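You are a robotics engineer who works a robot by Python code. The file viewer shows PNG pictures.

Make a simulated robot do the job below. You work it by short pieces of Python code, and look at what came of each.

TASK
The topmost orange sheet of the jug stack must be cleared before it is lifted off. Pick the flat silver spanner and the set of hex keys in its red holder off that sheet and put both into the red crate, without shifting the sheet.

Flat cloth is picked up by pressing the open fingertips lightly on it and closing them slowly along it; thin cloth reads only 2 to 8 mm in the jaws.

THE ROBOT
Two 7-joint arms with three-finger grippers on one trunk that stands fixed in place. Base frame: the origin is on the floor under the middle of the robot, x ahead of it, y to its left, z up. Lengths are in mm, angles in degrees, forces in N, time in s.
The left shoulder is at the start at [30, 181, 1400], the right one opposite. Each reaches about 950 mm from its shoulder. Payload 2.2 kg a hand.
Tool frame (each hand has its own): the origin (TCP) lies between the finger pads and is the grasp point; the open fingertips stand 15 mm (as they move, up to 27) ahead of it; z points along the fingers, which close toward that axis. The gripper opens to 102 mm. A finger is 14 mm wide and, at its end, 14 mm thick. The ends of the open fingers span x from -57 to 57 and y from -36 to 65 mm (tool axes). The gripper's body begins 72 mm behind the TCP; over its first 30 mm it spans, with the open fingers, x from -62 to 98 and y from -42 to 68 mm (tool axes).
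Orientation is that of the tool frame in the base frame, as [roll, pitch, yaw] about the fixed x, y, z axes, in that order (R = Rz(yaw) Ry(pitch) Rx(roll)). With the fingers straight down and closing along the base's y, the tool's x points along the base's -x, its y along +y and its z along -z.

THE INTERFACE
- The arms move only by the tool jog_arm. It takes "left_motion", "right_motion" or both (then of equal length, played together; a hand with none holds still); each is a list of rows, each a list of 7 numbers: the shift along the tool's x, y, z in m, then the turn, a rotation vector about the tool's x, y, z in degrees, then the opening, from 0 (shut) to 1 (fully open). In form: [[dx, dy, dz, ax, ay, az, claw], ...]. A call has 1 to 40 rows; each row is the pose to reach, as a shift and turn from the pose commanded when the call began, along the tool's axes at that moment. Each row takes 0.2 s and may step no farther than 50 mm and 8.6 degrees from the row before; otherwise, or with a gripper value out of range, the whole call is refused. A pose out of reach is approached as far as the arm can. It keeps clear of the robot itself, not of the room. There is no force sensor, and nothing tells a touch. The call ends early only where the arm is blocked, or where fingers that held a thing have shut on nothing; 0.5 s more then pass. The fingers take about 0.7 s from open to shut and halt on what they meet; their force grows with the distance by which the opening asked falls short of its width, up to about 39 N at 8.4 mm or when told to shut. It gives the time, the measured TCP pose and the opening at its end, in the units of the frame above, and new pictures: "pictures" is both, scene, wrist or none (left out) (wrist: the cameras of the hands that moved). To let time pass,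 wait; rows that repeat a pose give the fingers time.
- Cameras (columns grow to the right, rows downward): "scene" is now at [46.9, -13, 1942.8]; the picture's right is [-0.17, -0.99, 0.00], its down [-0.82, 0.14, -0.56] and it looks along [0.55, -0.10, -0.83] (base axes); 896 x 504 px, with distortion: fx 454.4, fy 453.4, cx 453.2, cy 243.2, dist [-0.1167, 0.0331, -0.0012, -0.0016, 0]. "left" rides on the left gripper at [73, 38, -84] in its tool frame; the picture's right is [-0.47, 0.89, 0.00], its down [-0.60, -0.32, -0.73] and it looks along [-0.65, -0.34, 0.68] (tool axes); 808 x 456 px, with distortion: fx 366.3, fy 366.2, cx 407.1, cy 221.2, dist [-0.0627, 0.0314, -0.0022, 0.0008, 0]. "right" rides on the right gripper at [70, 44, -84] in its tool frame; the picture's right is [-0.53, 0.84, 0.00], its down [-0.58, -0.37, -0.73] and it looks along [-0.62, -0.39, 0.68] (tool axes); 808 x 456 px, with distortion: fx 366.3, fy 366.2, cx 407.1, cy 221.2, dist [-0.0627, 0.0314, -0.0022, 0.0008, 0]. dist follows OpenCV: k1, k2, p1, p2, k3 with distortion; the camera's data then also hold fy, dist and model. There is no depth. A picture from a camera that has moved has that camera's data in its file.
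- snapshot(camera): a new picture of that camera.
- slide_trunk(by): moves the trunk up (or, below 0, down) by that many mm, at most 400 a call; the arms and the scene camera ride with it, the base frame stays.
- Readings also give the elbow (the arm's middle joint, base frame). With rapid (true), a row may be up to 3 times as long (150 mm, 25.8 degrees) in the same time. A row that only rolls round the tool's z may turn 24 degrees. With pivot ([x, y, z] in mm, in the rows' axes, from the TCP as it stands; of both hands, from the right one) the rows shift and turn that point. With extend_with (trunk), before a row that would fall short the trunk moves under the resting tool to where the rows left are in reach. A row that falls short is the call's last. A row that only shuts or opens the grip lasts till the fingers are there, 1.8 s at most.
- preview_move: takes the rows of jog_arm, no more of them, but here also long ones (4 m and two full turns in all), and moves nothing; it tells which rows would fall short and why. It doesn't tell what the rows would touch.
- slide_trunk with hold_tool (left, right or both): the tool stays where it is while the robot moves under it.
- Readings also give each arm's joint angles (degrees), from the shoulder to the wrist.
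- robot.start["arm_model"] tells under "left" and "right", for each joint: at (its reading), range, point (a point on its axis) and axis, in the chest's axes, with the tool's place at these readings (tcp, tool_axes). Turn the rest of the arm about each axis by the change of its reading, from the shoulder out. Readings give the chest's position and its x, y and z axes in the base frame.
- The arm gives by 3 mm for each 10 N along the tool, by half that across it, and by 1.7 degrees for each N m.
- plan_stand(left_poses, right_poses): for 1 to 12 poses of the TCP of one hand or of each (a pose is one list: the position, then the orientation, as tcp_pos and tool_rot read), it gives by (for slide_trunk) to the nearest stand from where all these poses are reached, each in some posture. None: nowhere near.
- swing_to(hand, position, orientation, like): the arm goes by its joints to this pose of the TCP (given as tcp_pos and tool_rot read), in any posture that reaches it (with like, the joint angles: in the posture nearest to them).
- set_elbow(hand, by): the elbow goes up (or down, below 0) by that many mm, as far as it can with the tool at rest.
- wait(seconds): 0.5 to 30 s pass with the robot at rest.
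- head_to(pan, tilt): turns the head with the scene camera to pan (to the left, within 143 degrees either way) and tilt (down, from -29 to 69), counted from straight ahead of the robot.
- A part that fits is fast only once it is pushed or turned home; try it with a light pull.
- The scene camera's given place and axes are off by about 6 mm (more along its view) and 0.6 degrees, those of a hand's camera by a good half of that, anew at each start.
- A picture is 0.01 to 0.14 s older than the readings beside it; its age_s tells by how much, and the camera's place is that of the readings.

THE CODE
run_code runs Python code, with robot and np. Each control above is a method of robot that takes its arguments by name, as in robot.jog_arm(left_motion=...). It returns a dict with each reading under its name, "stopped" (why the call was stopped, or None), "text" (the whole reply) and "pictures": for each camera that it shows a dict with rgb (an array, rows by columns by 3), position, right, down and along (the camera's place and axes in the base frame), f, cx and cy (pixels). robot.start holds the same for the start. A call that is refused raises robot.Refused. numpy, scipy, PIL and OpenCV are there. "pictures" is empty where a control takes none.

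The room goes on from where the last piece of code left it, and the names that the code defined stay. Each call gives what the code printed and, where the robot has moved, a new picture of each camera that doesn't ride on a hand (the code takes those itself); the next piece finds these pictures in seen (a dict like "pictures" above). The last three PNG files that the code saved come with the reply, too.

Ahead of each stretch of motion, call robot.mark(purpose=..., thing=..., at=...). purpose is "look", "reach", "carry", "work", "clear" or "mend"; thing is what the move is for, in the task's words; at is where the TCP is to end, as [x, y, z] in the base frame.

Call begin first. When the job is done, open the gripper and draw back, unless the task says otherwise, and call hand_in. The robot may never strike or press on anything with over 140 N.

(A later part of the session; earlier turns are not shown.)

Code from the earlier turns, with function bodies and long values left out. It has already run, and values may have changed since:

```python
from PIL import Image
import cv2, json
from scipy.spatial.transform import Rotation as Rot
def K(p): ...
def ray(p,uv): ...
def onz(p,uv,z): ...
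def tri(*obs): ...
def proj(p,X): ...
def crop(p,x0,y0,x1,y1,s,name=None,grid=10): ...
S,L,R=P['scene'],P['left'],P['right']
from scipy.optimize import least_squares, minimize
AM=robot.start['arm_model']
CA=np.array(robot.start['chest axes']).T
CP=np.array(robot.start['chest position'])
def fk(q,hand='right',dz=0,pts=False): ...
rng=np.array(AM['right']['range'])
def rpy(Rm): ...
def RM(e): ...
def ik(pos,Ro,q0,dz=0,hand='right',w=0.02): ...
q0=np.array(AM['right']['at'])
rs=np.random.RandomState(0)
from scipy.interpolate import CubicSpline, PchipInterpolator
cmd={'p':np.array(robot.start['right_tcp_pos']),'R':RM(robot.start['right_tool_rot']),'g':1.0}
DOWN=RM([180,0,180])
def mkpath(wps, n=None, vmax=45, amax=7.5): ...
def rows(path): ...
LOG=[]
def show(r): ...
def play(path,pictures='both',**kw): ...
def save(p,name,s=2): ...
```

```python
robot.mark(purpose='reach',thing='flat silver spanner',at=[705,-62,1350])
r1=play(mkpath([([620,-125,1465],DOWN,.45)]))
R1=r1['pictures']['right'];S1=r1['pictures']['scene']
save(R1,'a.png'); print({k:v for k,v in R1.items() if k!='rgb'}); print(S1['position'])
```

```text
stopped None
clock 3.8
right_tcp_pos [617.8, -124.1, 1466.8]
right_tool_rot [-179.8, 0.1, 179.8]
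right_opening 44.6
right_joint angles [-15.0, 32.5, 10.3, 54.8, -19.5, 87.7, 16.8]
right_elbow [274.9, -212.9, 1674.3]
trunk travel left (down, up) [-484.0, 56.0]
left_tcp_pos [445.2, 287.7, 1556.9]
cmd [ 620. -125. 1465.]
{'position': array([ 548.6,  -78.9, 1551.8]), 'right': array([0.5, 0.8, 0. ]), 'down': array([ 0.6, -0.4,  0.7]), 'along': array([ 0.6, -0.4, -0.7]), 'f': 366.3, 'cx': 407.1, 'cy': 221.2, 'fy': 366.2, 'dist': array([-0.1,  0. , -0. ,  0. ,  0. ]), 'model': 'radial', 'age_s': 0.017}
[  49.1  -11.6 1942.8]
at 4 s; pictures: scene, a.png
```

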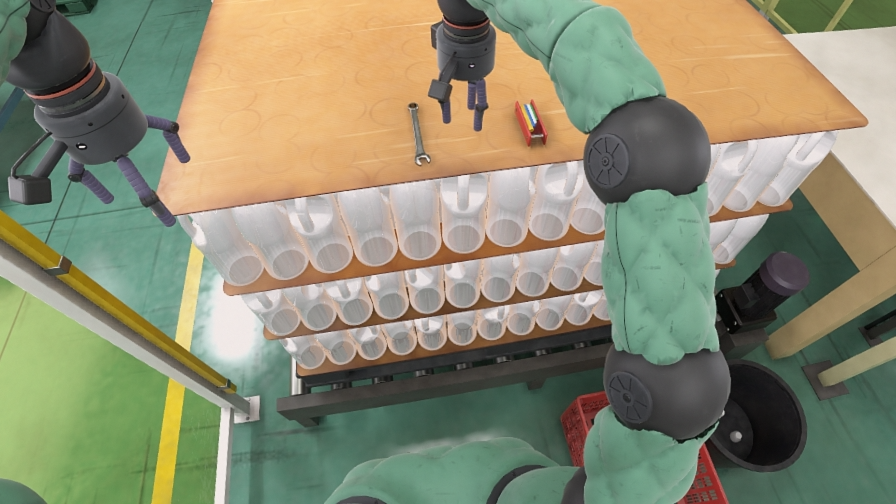

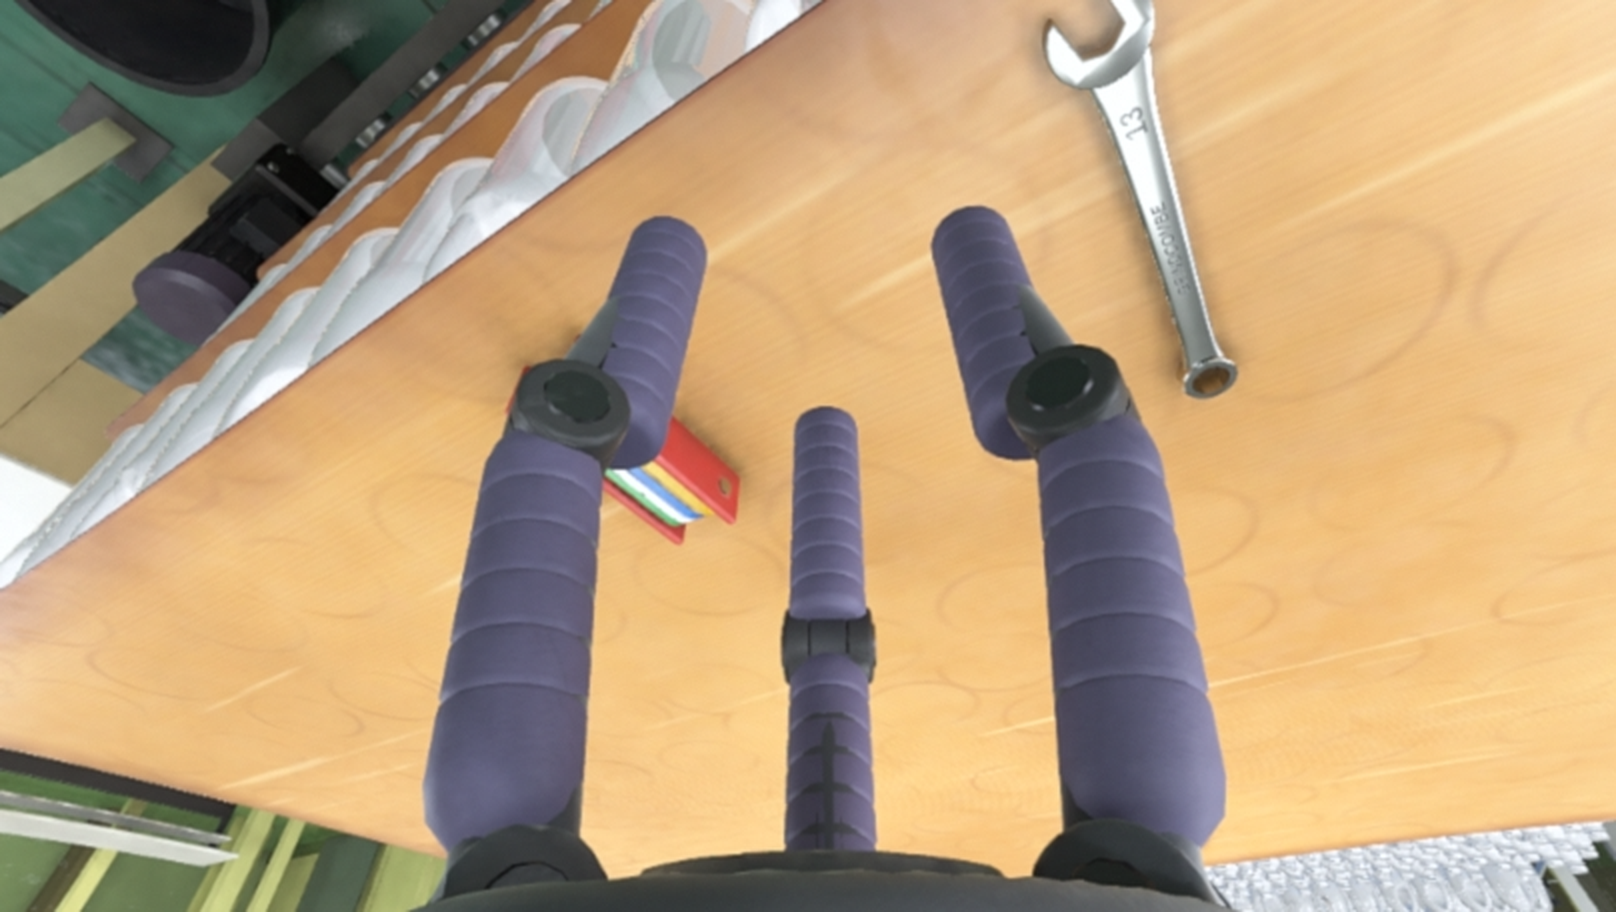

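```python
np.set_printoptions(precision=2,suppress=True)
rr=robot.snapshot(camera='right'); R1=rr['pictures']['right']; print(rr['text'][:900])
L1=robot.snapshot(camera='left')['pictures']['left']; S1=robot.snapshot(camera='scene')['pictures']['scene']
print(R1['position'],L1['position'],S1['position'])
crop(R1,500,0,640,210,6,'a.png'); save(L1,'b.png'); crop(R1,240,170,390,290,8,'c.png')
```

```text
taken
[ 548.6  -78.9 1551.8] [ 373.1  327.  1641.7] [  49.1  -11.6 1942.8]
at 4 s; pictures: a.png, b.png, c.png
```

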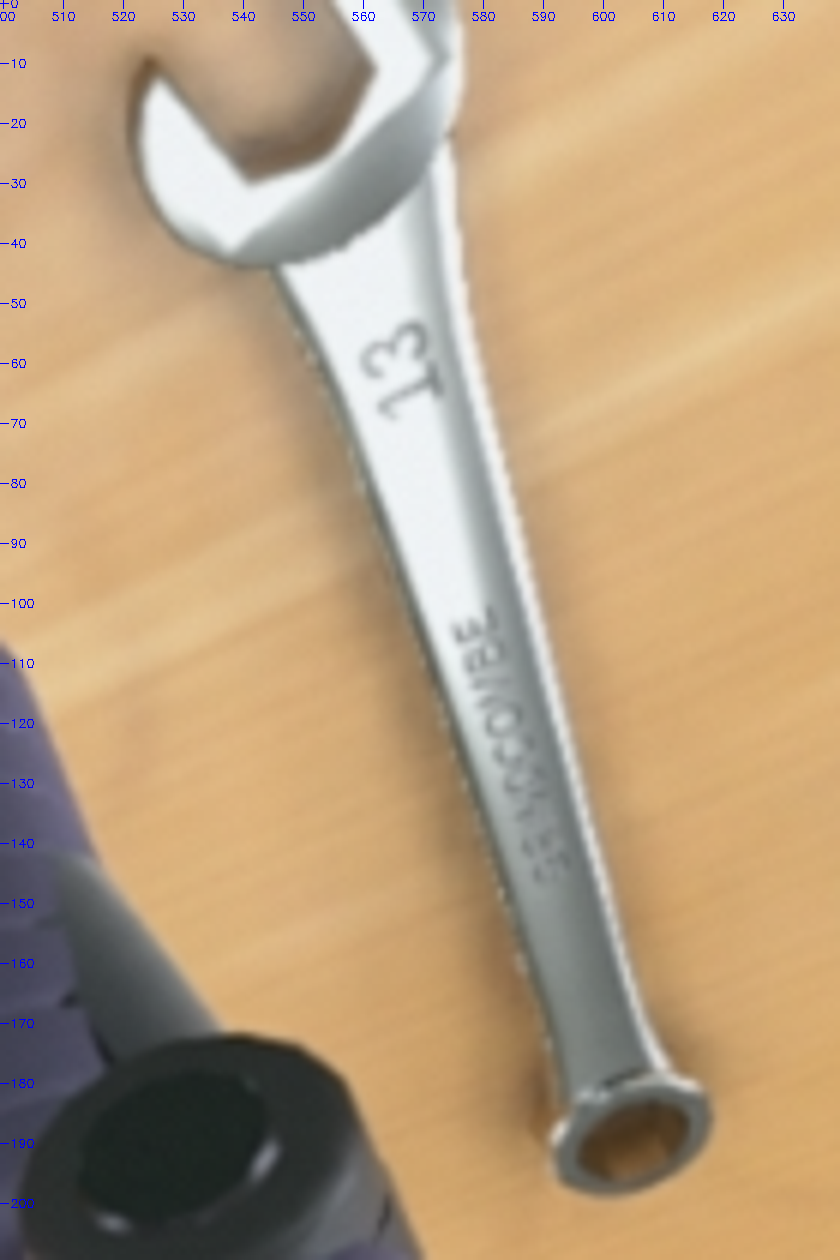

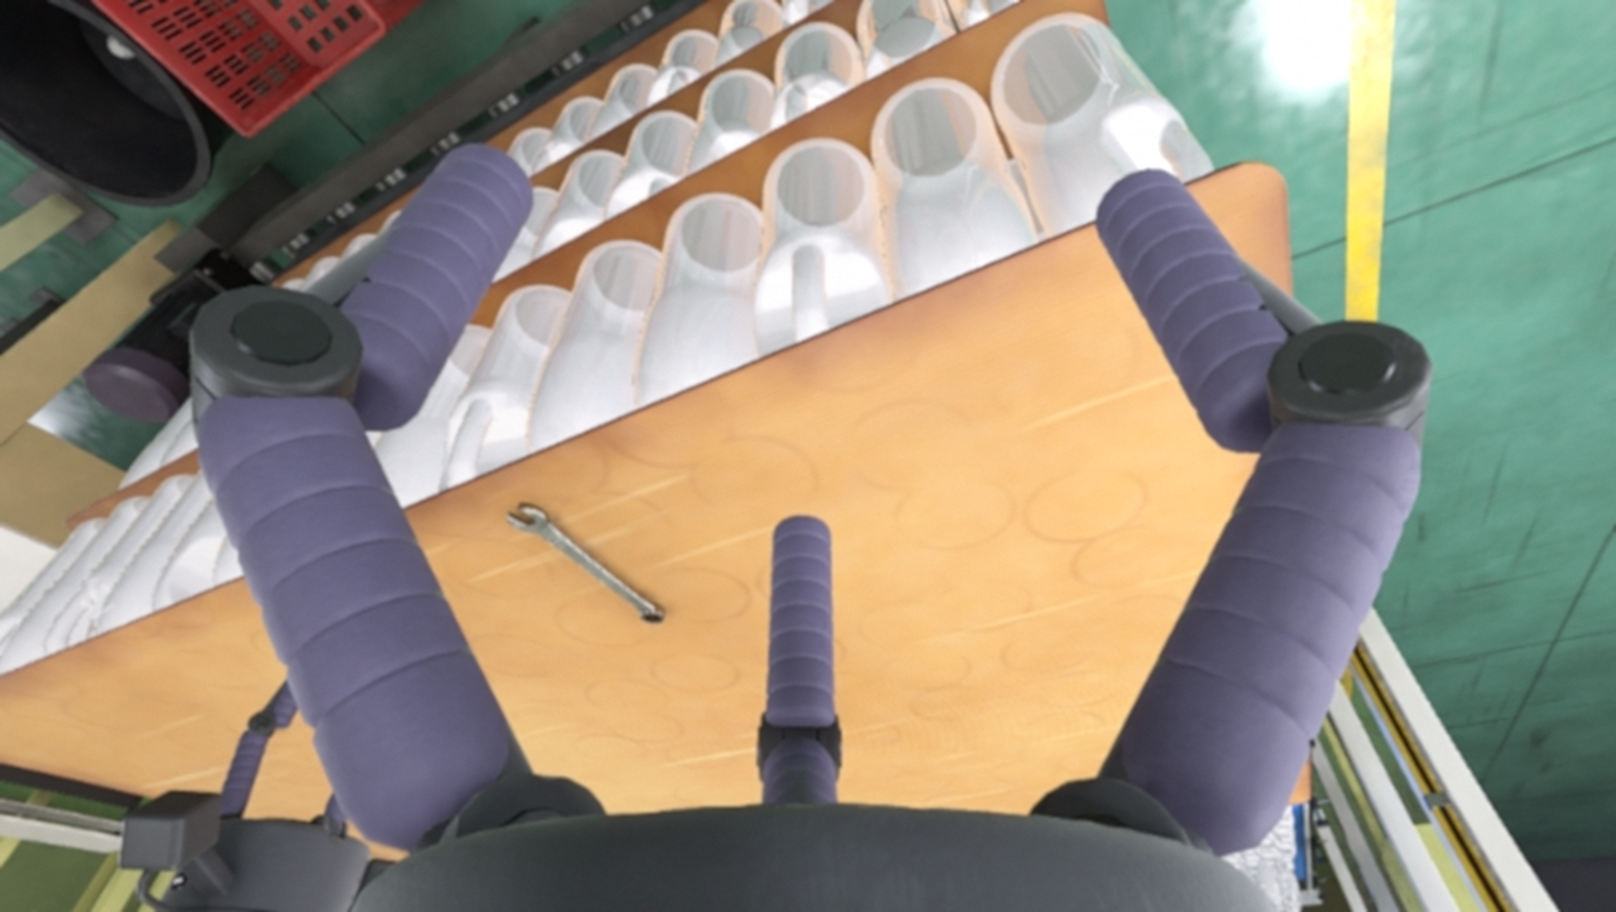

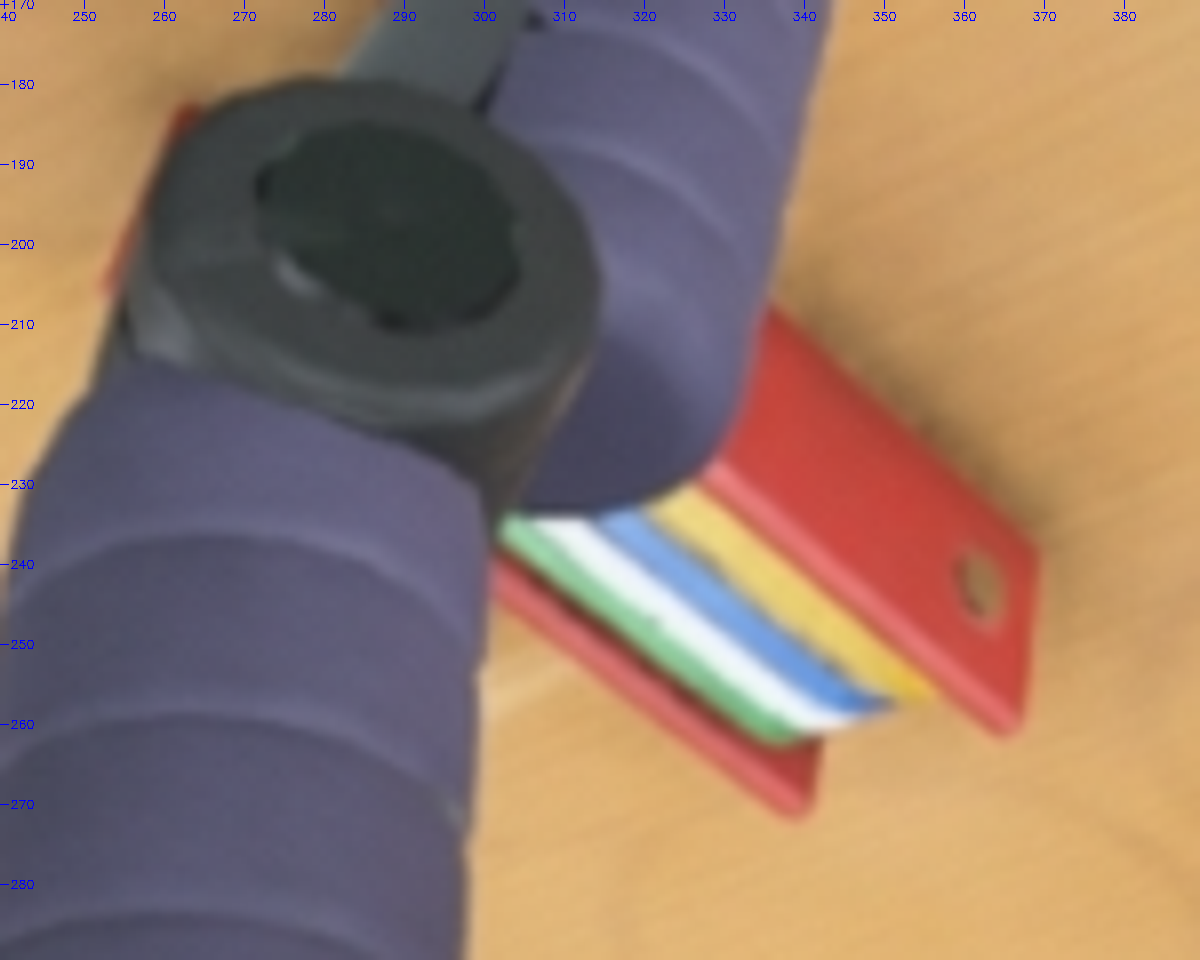

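```python
for n,o in {'ring':[(S,(412,105)),(L,(326.3,308)),(R1,(605,189.5))],'root':[(S,(421.5,156)),(L,(266.5,260.5)),(R1,(555,26))],'tip':[(S,(428,161.5)),(L,(254,258)),(R1,(526,12))]}.items():
    print(n,tri(*o),tri(o[0],o[2]),tri(o[1],o[2]))
print('hex far top',tri((S,(515.5,100.8)),(R1,(365.5,260.5))),tri((S,(531,99.2)),(R1,(339.5,271))))
for z in (1310,1320,1330,1340):
    print(z,[onz(R1,u,z) for u in [(410,2),(300,80),(150,190),(5,292)]],[onz(R,u,z) for u in [(800,109),(590,191),(400,264)]])
crop(R1,290,90,540,260,6,'a.png'); crop(R,180,60,660,340,3,'b.png',20)
```

```text
ring (array([ 800.2,  -53.5, 1332.8]), [6.4, 5.9, 4.7]) (array([ 749.7,  -55.1, 1378.7]), [0.1, 0.1]) (array([ 796.2,  -49.7, 1333.3]), [3.9, 3.9])
root (array([ 655.6,  -52.7, 1328.9]), [7.0, 5.9, 5.7]) (array([ 647.5,  -53.8, 1345.3]), [4.6, 4.6]) (array([ 653.5,  -48.6, 1328.5]), [4.3, 4.3])
tip (array([ 640.8,  -63.6, 1328.5]), [6.0, 4.2, 4.8]) (array([ 635.4,  -64.1, 1340.4]), [4.3, 4.3]) (array([ 639. ,  -59.9, 1328.4]), [2.9, 2.9])
hex far top (array([ 772.3, -268.8, 1338.9]), [3.3, 3.3]) (array([ 772.8, -302.4, 1338.5]), [3.3, 3.3])
1310 [array([ 607.54, -114.09, 1310.  ]), array([ 607.72, -204.  , 1310.  ]), array([ 607.96, -393.67, 1310.  ]), array([ 606.  , -724.25, 1310.  ])] [array([ 617.29,  -99.91, 1310.  ]), array([ 618.55, -303.68, 1310.  ]), array([ 618.71, -578.96, 1310.  ])]
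1320 [array([ 605.1 , -112.64, 1320.  ]), array([ 605.28, -198.83, 1320.  ]), array([ 605.5 , -380.65, 1320.  ]), array([ 603.62, -697.56, 1320.  ])] [array([ 606.05, -107.02, 1320.  ]), array([ 607.27, -304.55, 1320.  ]), array([ 607.43, -571.39, 1320.  ])]
1330 [array([ 602.66, -111.18, 1330.  ]), array([ 602.83, -193.65, 1330.  ]), array([ 603.05, -367.63, 1330.  ]), array([ 601.25, -670.87, 1330.  ])] [array([ 594.81, -114.13, 1330.  ]), array([ 595.99, -305.42, 1330.  ]), array([ 596.14, -563.82, 1330.  ])]
1340 [array([ 600.22, -109.73, 1340.  ]), array([ 600.39, -188.48, 1340.  ]), array([ 600.59, -354.62, 1340.  ]), array([ 598.88, -644.18, 1340.  ])] [array([ 583.57, -121.25, 1340.  ]), array([ 584.71, -306.29, 1340.  ]), array([ 584.86, -556.25, 1340.  ])]
at 4 s; pictures: a.png, b.png
```

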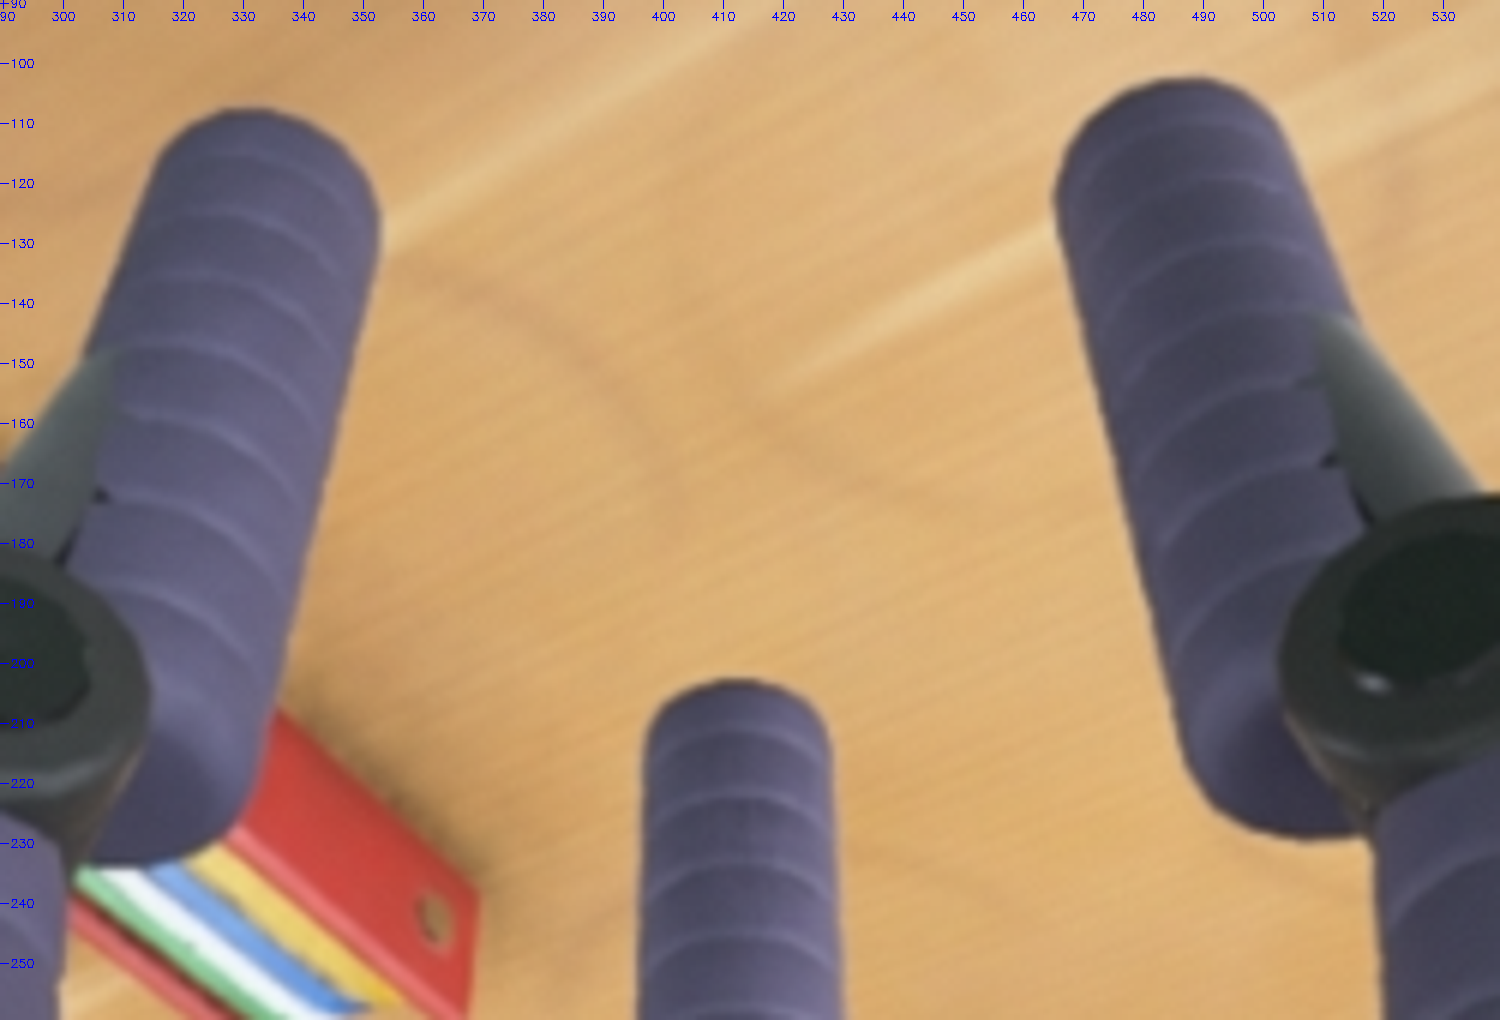

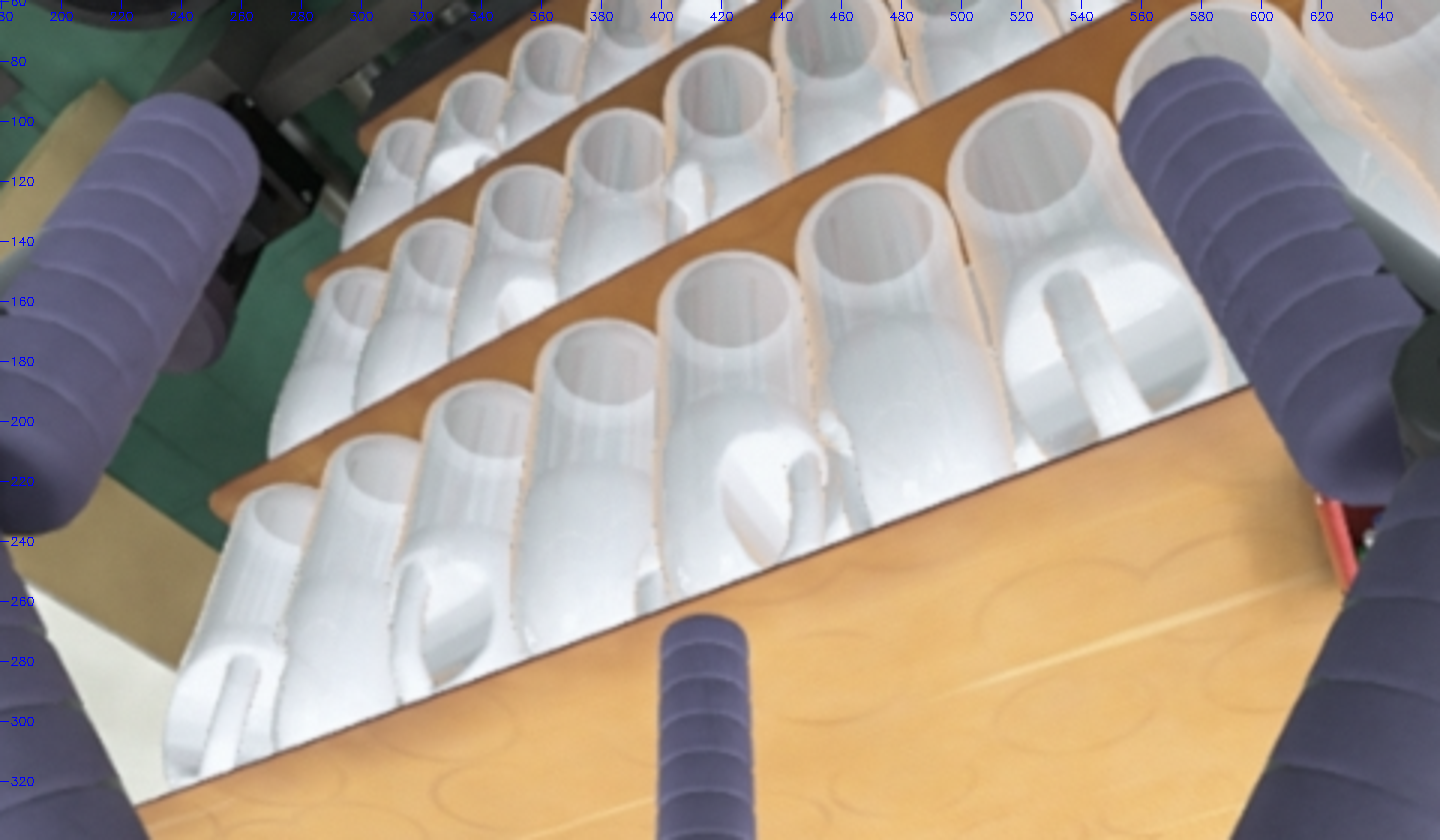

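```python
from scipy.ndimage import map_coordinates, gaussian_filter
def toolcam(p,pos,rot):
    Rt=RM(rot); return Rt.T@(p['position']-np.array(pos)), Rt.T@np.stack([p['right'],p['down'],p['along']],1)
c0,C0=toolcam(R,robot.start['right_tcp_pos'],robot.start['right_tool_rot']); c1,C1=toolcam(R1,r1['right_tcp_pos'],r1['right_tool_rot'])
np.set_printoptions(precision=3,suppress=True)
print(c0,c1,C0,C1)
def edgepts(p,pts):
    im=p['rgb'].astype(float); pts=np.array(pts,float); out=[]
    for a,b in zip(pts[:-1],pts[1:]):
        d=b-a;l=np.linalg.norm(d);n=np.array([-d[1],d[0]])/l
        for t in np.arange(0,l,2.5)/l:
            s=np.arange(-3.5,3.51,.1);Q=a+t*d+s[:,None]*n
            v=np.stack([map_coordinates(im[...,c],[Q[:,1],Q[:,0]],order=1) for c in range(3)],1)
            e=v[-1]-v[0]
            if np.linalg.norm(e)<45: continue
            f=(v-v[0])@e/(e@e); out.append(Q[np.argmin(abs(f-.5))])
    return np.array(out)
E=[]
E.append((0,-30,edgepts(R,[(192,136),(220,98),(228,92),(238,90.5),(250,94),(260,102),(266,114),(265,124),(260,133)])))
E.append((0,-30,edgepts(R,[(230,185),(215,213)])))
E.append((0,210,edgepts(R,[(398.5,335),(400,275),(404,267),(414,264.5),(424,267),(429,275),(431.5,335)])))
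E.append((0,90,edgepts(R,[(608,211),(553.5,110),(554,98),(564,85),(580,78.5),(592,80),(600,89),(624,119)])))
E.append((1,-30,edgepts(R1,[(304,146),(315.5,116),(322,109.5),(331,107.5),(342,110.5),(350,118),(353,128),(334,212)])))
E.append((1,210,edgepts(R1,[(395,295),(397,213),(402,205.5),(412,202.5),(422,205.5),(428,214),(432,295)])))
E.append((1,90,edgepts(R1,[(485,210),(465,124),(467,114),(476,105),(487,102.3),(497,104.5),(503,111),(514,139)])))
def nrm(p,uv): 
    n=cv2.undistortPointsIter(np.array(uv,float).reshape(-1,1,2),K(p),np.array(p['dist']),None,None,(3,100,1e-9))[:,0]; n=np.c_[n,np.ones(len(n))]; return n/np.linalg.norm(n,axis=1)[:,None]
EN=[(k,a,nrm(R,e)) for k,a,e in E]
cN=(c0+c1)/2; CN=Rot.from_matrix([C0,C1]).mean().as_matrix()
def finger_res(c,C,rho,zt,rf,e,tilt=0):
    out=[]
    for k,a,n in EN:
        d=n@C.T; ctr=rho[k]*np.array([np.cos(np.radians(a)),np.sin(np.radians(a))])
        def sdf(t):
            X=c+d*t[:,None]; q0_=np.linalg.norm(X[:,:2]-ctr,axis=1)-(rf-e); q1=X[:,2]-(zt[k]-e)
            return np.hypot(np.maximum(q0_,0),np.maximum(q1,0))+np.minimum(np.maximum(q0_,q1),0)-e
        lo=np.full(len(d),40.);hi=np.full(len(d),260.)
        for _ in range(45):
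            m1=lo+(hi-lo)*.38;m2=lo+(hi-lo)*.62;b=sdf(m1)<sdf(m2);hi=np.where(b,m2,hi);lo=np.where(b,lo,m1)
        out.append(sdf((lo+hi)/2))
    return np.concatenate(out)
def f(x):
    c=cN+x[:3];C=Rot.from_rotvec(np.radians(x[3:6])).as_matrix()@CN
    return np.r_[finger_res(c,C,x[6:8],x[8:10],x[10],x[11])/.3,x[:3]/3,x[3:6]/.35,(x[6]-56.8)/.5,(x[7]-29.4)/.5,(x[10]-7)/.3]
r=least_squares(f,[0,0,0,0,0,0,56.8,29.3,15.5,26,7,3],loss='soft_l1',diff_step=None,x_scale=1.0)
print(r.x,np.std(r.fun[:-9])*.3)
```

```text
[ 70.545  45.055 -82.956] [ 69.209  44.661 -85.277] [[-0.536 -0.576 -0.618]
 [ 0.844 -0.366 -0.392]
 [-0.    -0.731  0.682]] [[-0.534 -0.576 -0.619]
 [ 0.846 -0.366 -0.388]
 [-0.003 -0.731  0.683]]
[-1.266 -2.883 -0.    -0.261  0.747 -0.187 55.937 29.638 16.433 28.641
  6.534  4.754] 0.1708259142345961
at 4 s; pictures: none, as the robot has not moved
```

```python
def finger_res(c,C,rho,zt,rf,e,tilt=(0,0,0),taper=0):
    out=[]
    for k,a,n in EN:
        d=n@C.T; u=np.array([np.cos(np.radians(a)),np.sin(np.radians(a))])
        def sdf(t):
            X=c+d*t[:,None]; h=zt[k]-X[:,2]
            q0_=np.linalg.norm(X[:,:2]-(rho[k]+tilt[k]*h/57.3)[:,None]*u,axis=1)-(rf+taper*h/57.3-e); q1=X[:,2]-(zt[k]-e)
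            return np.hypot(np.maximum(q0_,0),np.maximum(q1,0))+np.minimum(np.maximum(q0_,q1),0)-e
        lo=np.full(len(d),40.);hi=np.full(len(d),260.)
        for _ in range(45):
            m1=lo+(hi-lo)*.38;m2=lo+(hi-lo)*.62;b=sdf(m1)<sdf(m2);hi=np.where(b,m2,hi);lo=np.where(b,lo,m1)
        out.append(sdf((lo+hi)/2))
    return np.concatenate(out)
def f(x):
    c=cN+x[:3];C=Rot.from_rotvec(np.radians(x[3:6])).as_matrix()@CN
    return np.r_[finger_res(c,C,x[6:8],x[8:10],x[10],x[11],x[12:14],x[14])/.3,x[:3]/3,x[3:6]/.35,(x[6]-56.8)/.5,(x[7]-29.4)/.5,(x[10]-7)/.3,(x[8]-15.5)/.7,(x[9]-26.8)/.7]
r=least_squares(f,[0,0,0,0,0,0,56.8,29.3,15.5,26,7,3,0,0,0])
print(r.x,np.std(r.fun[:-11])*.3); XC=r.x.copy()
def fix(p,x=None):
    x=XC if x is None else x
    Cb=np.stack([p['right'],p['down'],p['along']],1); Rt=Cb@CN.T
    C=Rt@Rot.from_rotvec(np.radians(x[3:6])).as_matrix()@CN
    q=dict(p); q['position']=p['position']+Rt@x[:3]; q['right'],q['down'],q['along']=C.T; return q
np.set_printoptions(precision=1,suppress=True)
F0,F1=fix(R),fix(R1)
for z in (1315,1320,1325,1330):
    print(z,[onz(F1,u,z) for u in [(410,2),(300,80),(150,190)]],[onz(F0,u,z) for u in [(800,109),(590,191),(400,264)]])
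for u in [(526,12),(555,26),(605,189.5),(552,60),(577.5,50),(567.5,100),(586,88),(585.5,150),(599.5,141)]: print(u,onz(F1,u,1327))
```

```text
[ 0.59  -1.584  0.13   0.108  0.255 -0.159 56.581 29.802 15.113 27.18
  6.731  2.104  1.082  1.201 -0.104] 0.057451717371112244
1315 [array([ 604.7, -115.2, 1315. ]), array([ 605.2, -203.2, 1315. ]), array([ 606. , -389.3, 1315. ])] [array([ 606.6, -106.2, 1315. ]), array([ 608.8, -305.5, 1315. ]), array([ 610.3, -575.4, 1315. ])]
1320 [array([ 603.5, -114.5, 1320. ]), array([ 603.9, -200.6, 1320. ]), array([ 604.8, -382.8, 1320. ])] [array([ 601.1, -109.7, 1320. ]), array([ 603.2, -305.9, 1320. ]), array([ 604.7, -571.6, 1320. ])]
1325 [array([ 602.3, -113.7, 1325. ]), array([ 602.7, -198. , 1325. ]), array([ 603.5, -376.2, 1325. ])] [array([ 595.5, -113.3, 1325. ]), array([ 597.6, -306.3, 1325. ]), array([ 599.1, -567.9, 1325. ])]
1330 [array([ 601.1, -113. , 1330. ]), array([ 601.5, -195.4, 1330. ]), array([ 602.3, -369.7, 1330. ])] [array([ 589.9, -116.8, 1330. ]), array([ 592. , -306.8, 1330. ]), array([ 593.4, -564.1, 1330. ])]
(526, 12) [ 640.8  -60.6 1327. ]
(555, 26) [ 656.8  -48.8 1327. ]
(605, 189.5) [ 806.2  -49.6 1327. ]
(552, 60) [ 675.6  -56.2 1327. ]
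(577.5, 50) [ 677.7  -41.1 1327. ]
(567.5, 100) [ 707.8  -55.2 1327. ]
(586, 88) [ 705.6  -42.5 1327. ]
(585.5, 150) [ 756.3  -54.4 1327. ]
(599.5, 141) [ 753.5  -43.6 1327. ]
at 4 s; pictures: none, as the robot has not moved
```

```python
pa=mkpath([([690,-62,1410],DOWN,.45),([708,-54,1376],DOWN,.45)],vmax=35)
t=robot.preview_move(right_motion=rows(pa))['text']; print(len(pa),t)
if 'every row' in t:
    r2=play(pa); R2=r2['pictures']['right'];S2=r2['pictures']['scene']; L2=robot.snapshot(camera='left')['pictures']['left']
    save(R2,'a.png'); crop(L2,200,220,380,400,6,'b.png'); print(R2['position'])
```

```text
7 every row is in reach
stopped None
clock 6.6
right_tcp_pos [707.6, -52.8, 1376.6]
right_tool_rot [-179.7, 0.0, 179.8]
right_opening 44.6
right_joint angles [-16.0, 63.1, 1.0, 28.6, -19.4, 92.7, 16.1]
right_elbow [366.3, -138.6, 1555.4]
trunk travel left (down, up) [-484.0, 56.0]
left_tcp_pos [445.8, 289.5, 1557.8]
cmd [ 708.  -54. 1376.]
[ 638.5   -6.7 1461.8]
at 7 s; pictures: scene, a.png, b.png
```

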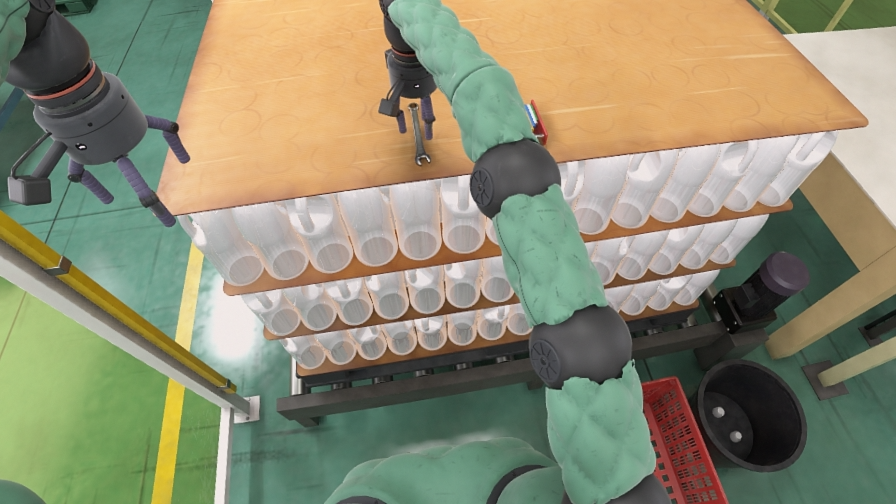

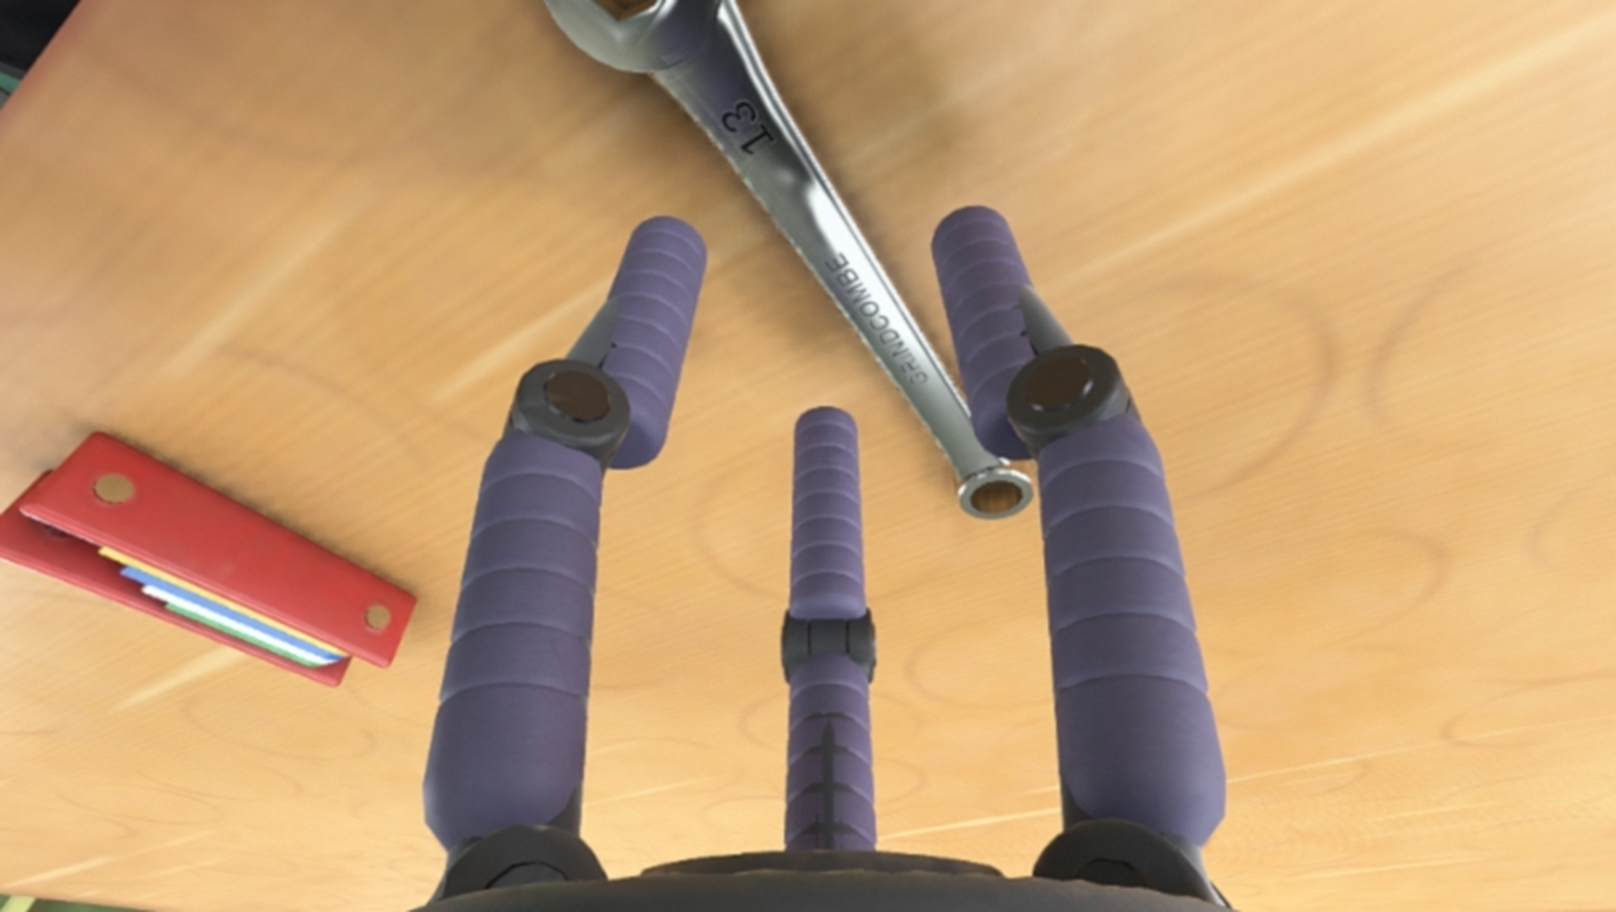

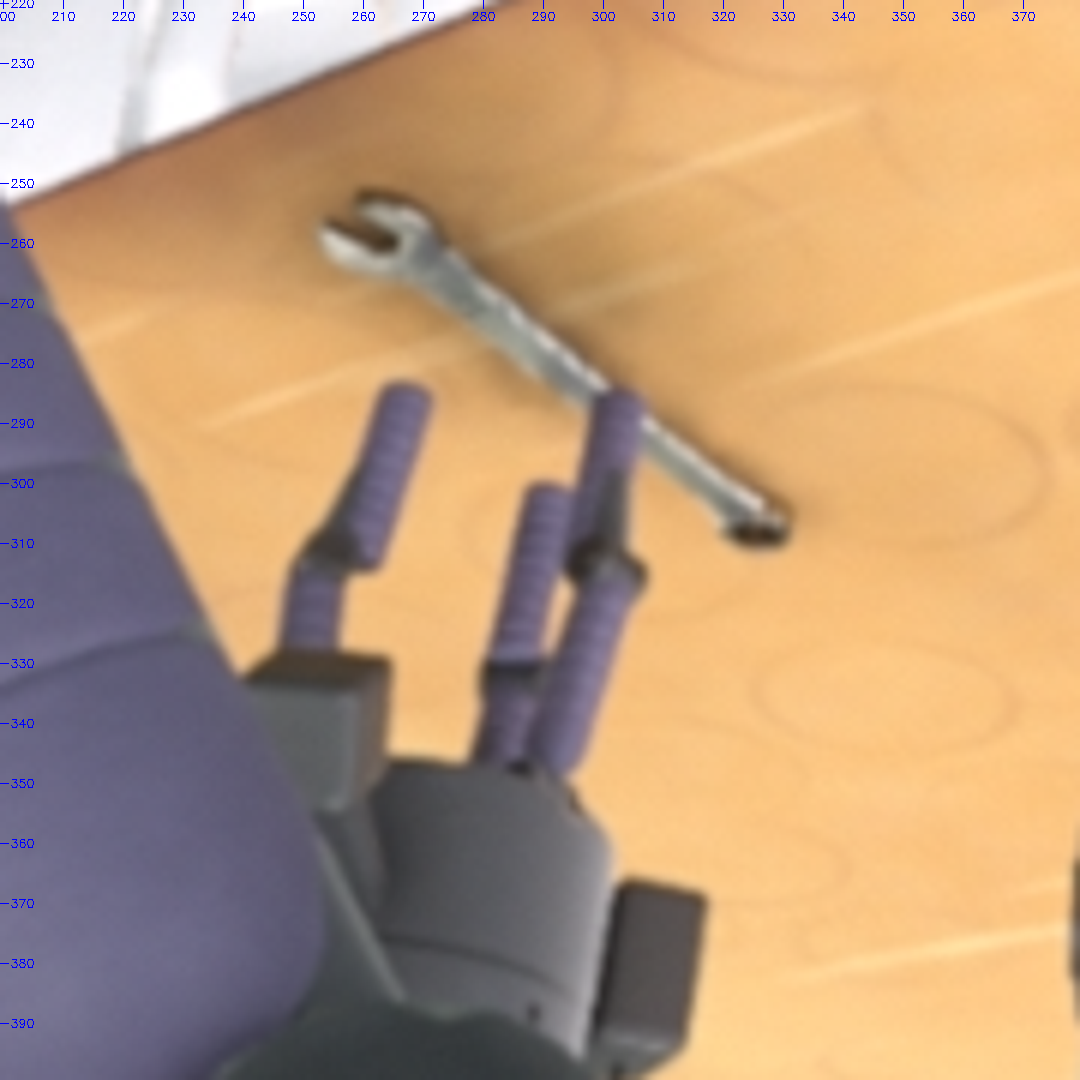

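```python
F2=fix(R2)
def ortho(p,z,x0=615,x1=880,y0=-330,y1=120,s=3):
    xs=np.arange(x1,x0,-1/s);ys=np.arange(y1,y0,-1/s);X,Y=np.meshgrid(xs,ys,indexing='ij')
    Q=np.c_[X.ravel(),Y.ravel(),np.full(X.size,z)]-p['position']
    c=np.stack([Q@p['right'],Q@p['down'],Q@p['along']],1);x=c[:,0]/c[:,2];y=c[:,1]/c[:,2];r2_=x*x+y*y;k1,k2,p1,p2,_=p['dist']
    g=1+k1*r2_+k2*r2_**2;u=(x*g+2*p1*x*y+p2*(r2_+2*x*x))*p['f']+p['cx'];v=(y*g+p1*(r2_+2*y*y)+2*p2*x*y)*p['fy']+p['cy']
    return cv2.remap(p['rgb'],u.reshape(X.shape).astype('f4'),v.reshape(X.shape).astype('f4'),cv2.INTER_CUBIC)
Image.fromarray(np.vstack([ortho(F1,1319),ortho(F2,1319)])).save('a.png')
def hp(im):
    f=im.astype(float); m=(f[...,0]>150)&(f[...,0]-f[...,2]>60)&(f[...,1]>.62*f[...,0]); m=cv2.erode(m.astype('u1'),np.ones((17,17)))>0
    g=f.sum(2); return (gaussian_filter(g,1)-gaussian_filter(g,3.5)),m
for z in np.arange(1310,1330,2):
    a,ma=hp(ortho(F1,z,s=1));b,mb=hp(ortho(F2,z,s=1)); best=[]
    for dx in range(-4,5):
        for dy in range(-4,5):
            bb=np.roll(b,(dx,dy),(0,1));m=ma&np.roll(mb,(dx,dy),(0,1)); best.append((round(np.corrcoef(a[m],bb[m])[0,1],3),dx,dy))
    print(z,max(best),best[40])
crop(R2,265,0,535,270,5,'b.png'); crop(R2,0,205,220,350,6,'c.png')
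for r_ in (r1,r2): print(r_['right_tcp_pos'],r_['chest position'],r_['chest axes'],fk(r_['right_joint angles'])[0])
```

```text
1310 (np.float64(0.421), -3, -3) (np.float64(0.16), 0, 0)
1312 (np.float64(0.463), -2, -3) (np.float64(0.21), 0, 0)
1314 (np.float64(0.522), -2, -3) (np.float64(0.277), 0, 0)
1316 (np.float64(0.584), -1, -3) (np.float64(0.375), 0, 0)
1318 (np.float64(0.679), -1, -2) (np.float64(0.495), 0, 0)
1320 (np.float64(0.75), -1, -2) (np.float64(0.631), 0, 0)
1322 (np.float64(0.809), 0, -2) (np.float64(0.753), 0, 0)
1324 (np.float64(0.838), 0, -1) (np.float64(0.815), 0, 0)
1326 (np.float64(0.786), 0, 0) (np.float64(0.786), 0, 0)
1328 (np.float64(0.683), 0, 0) (np.float64(0.683), 0, 0)
[617.8, -124.1, 1466.8] [4.3, 1.5, 1399.1] [[1.0, 0.0, -0.003], [0.0, 1.0, -0.0005], [0.003, 0.0005, 1.0]] [ 613.8 -125.1 1469.6]
[707.6, -52.8, 1376.6] [4.5, 1.3, 1399.5] [[1.0, 0.0, -0.0034], [0.0, 1.0, -0.0009], [0.0034, 0.0009, 1.0]] [ 702.8  -53.9 1381.3]
at 7 s; pictures: a.png, b.png, c.png
```

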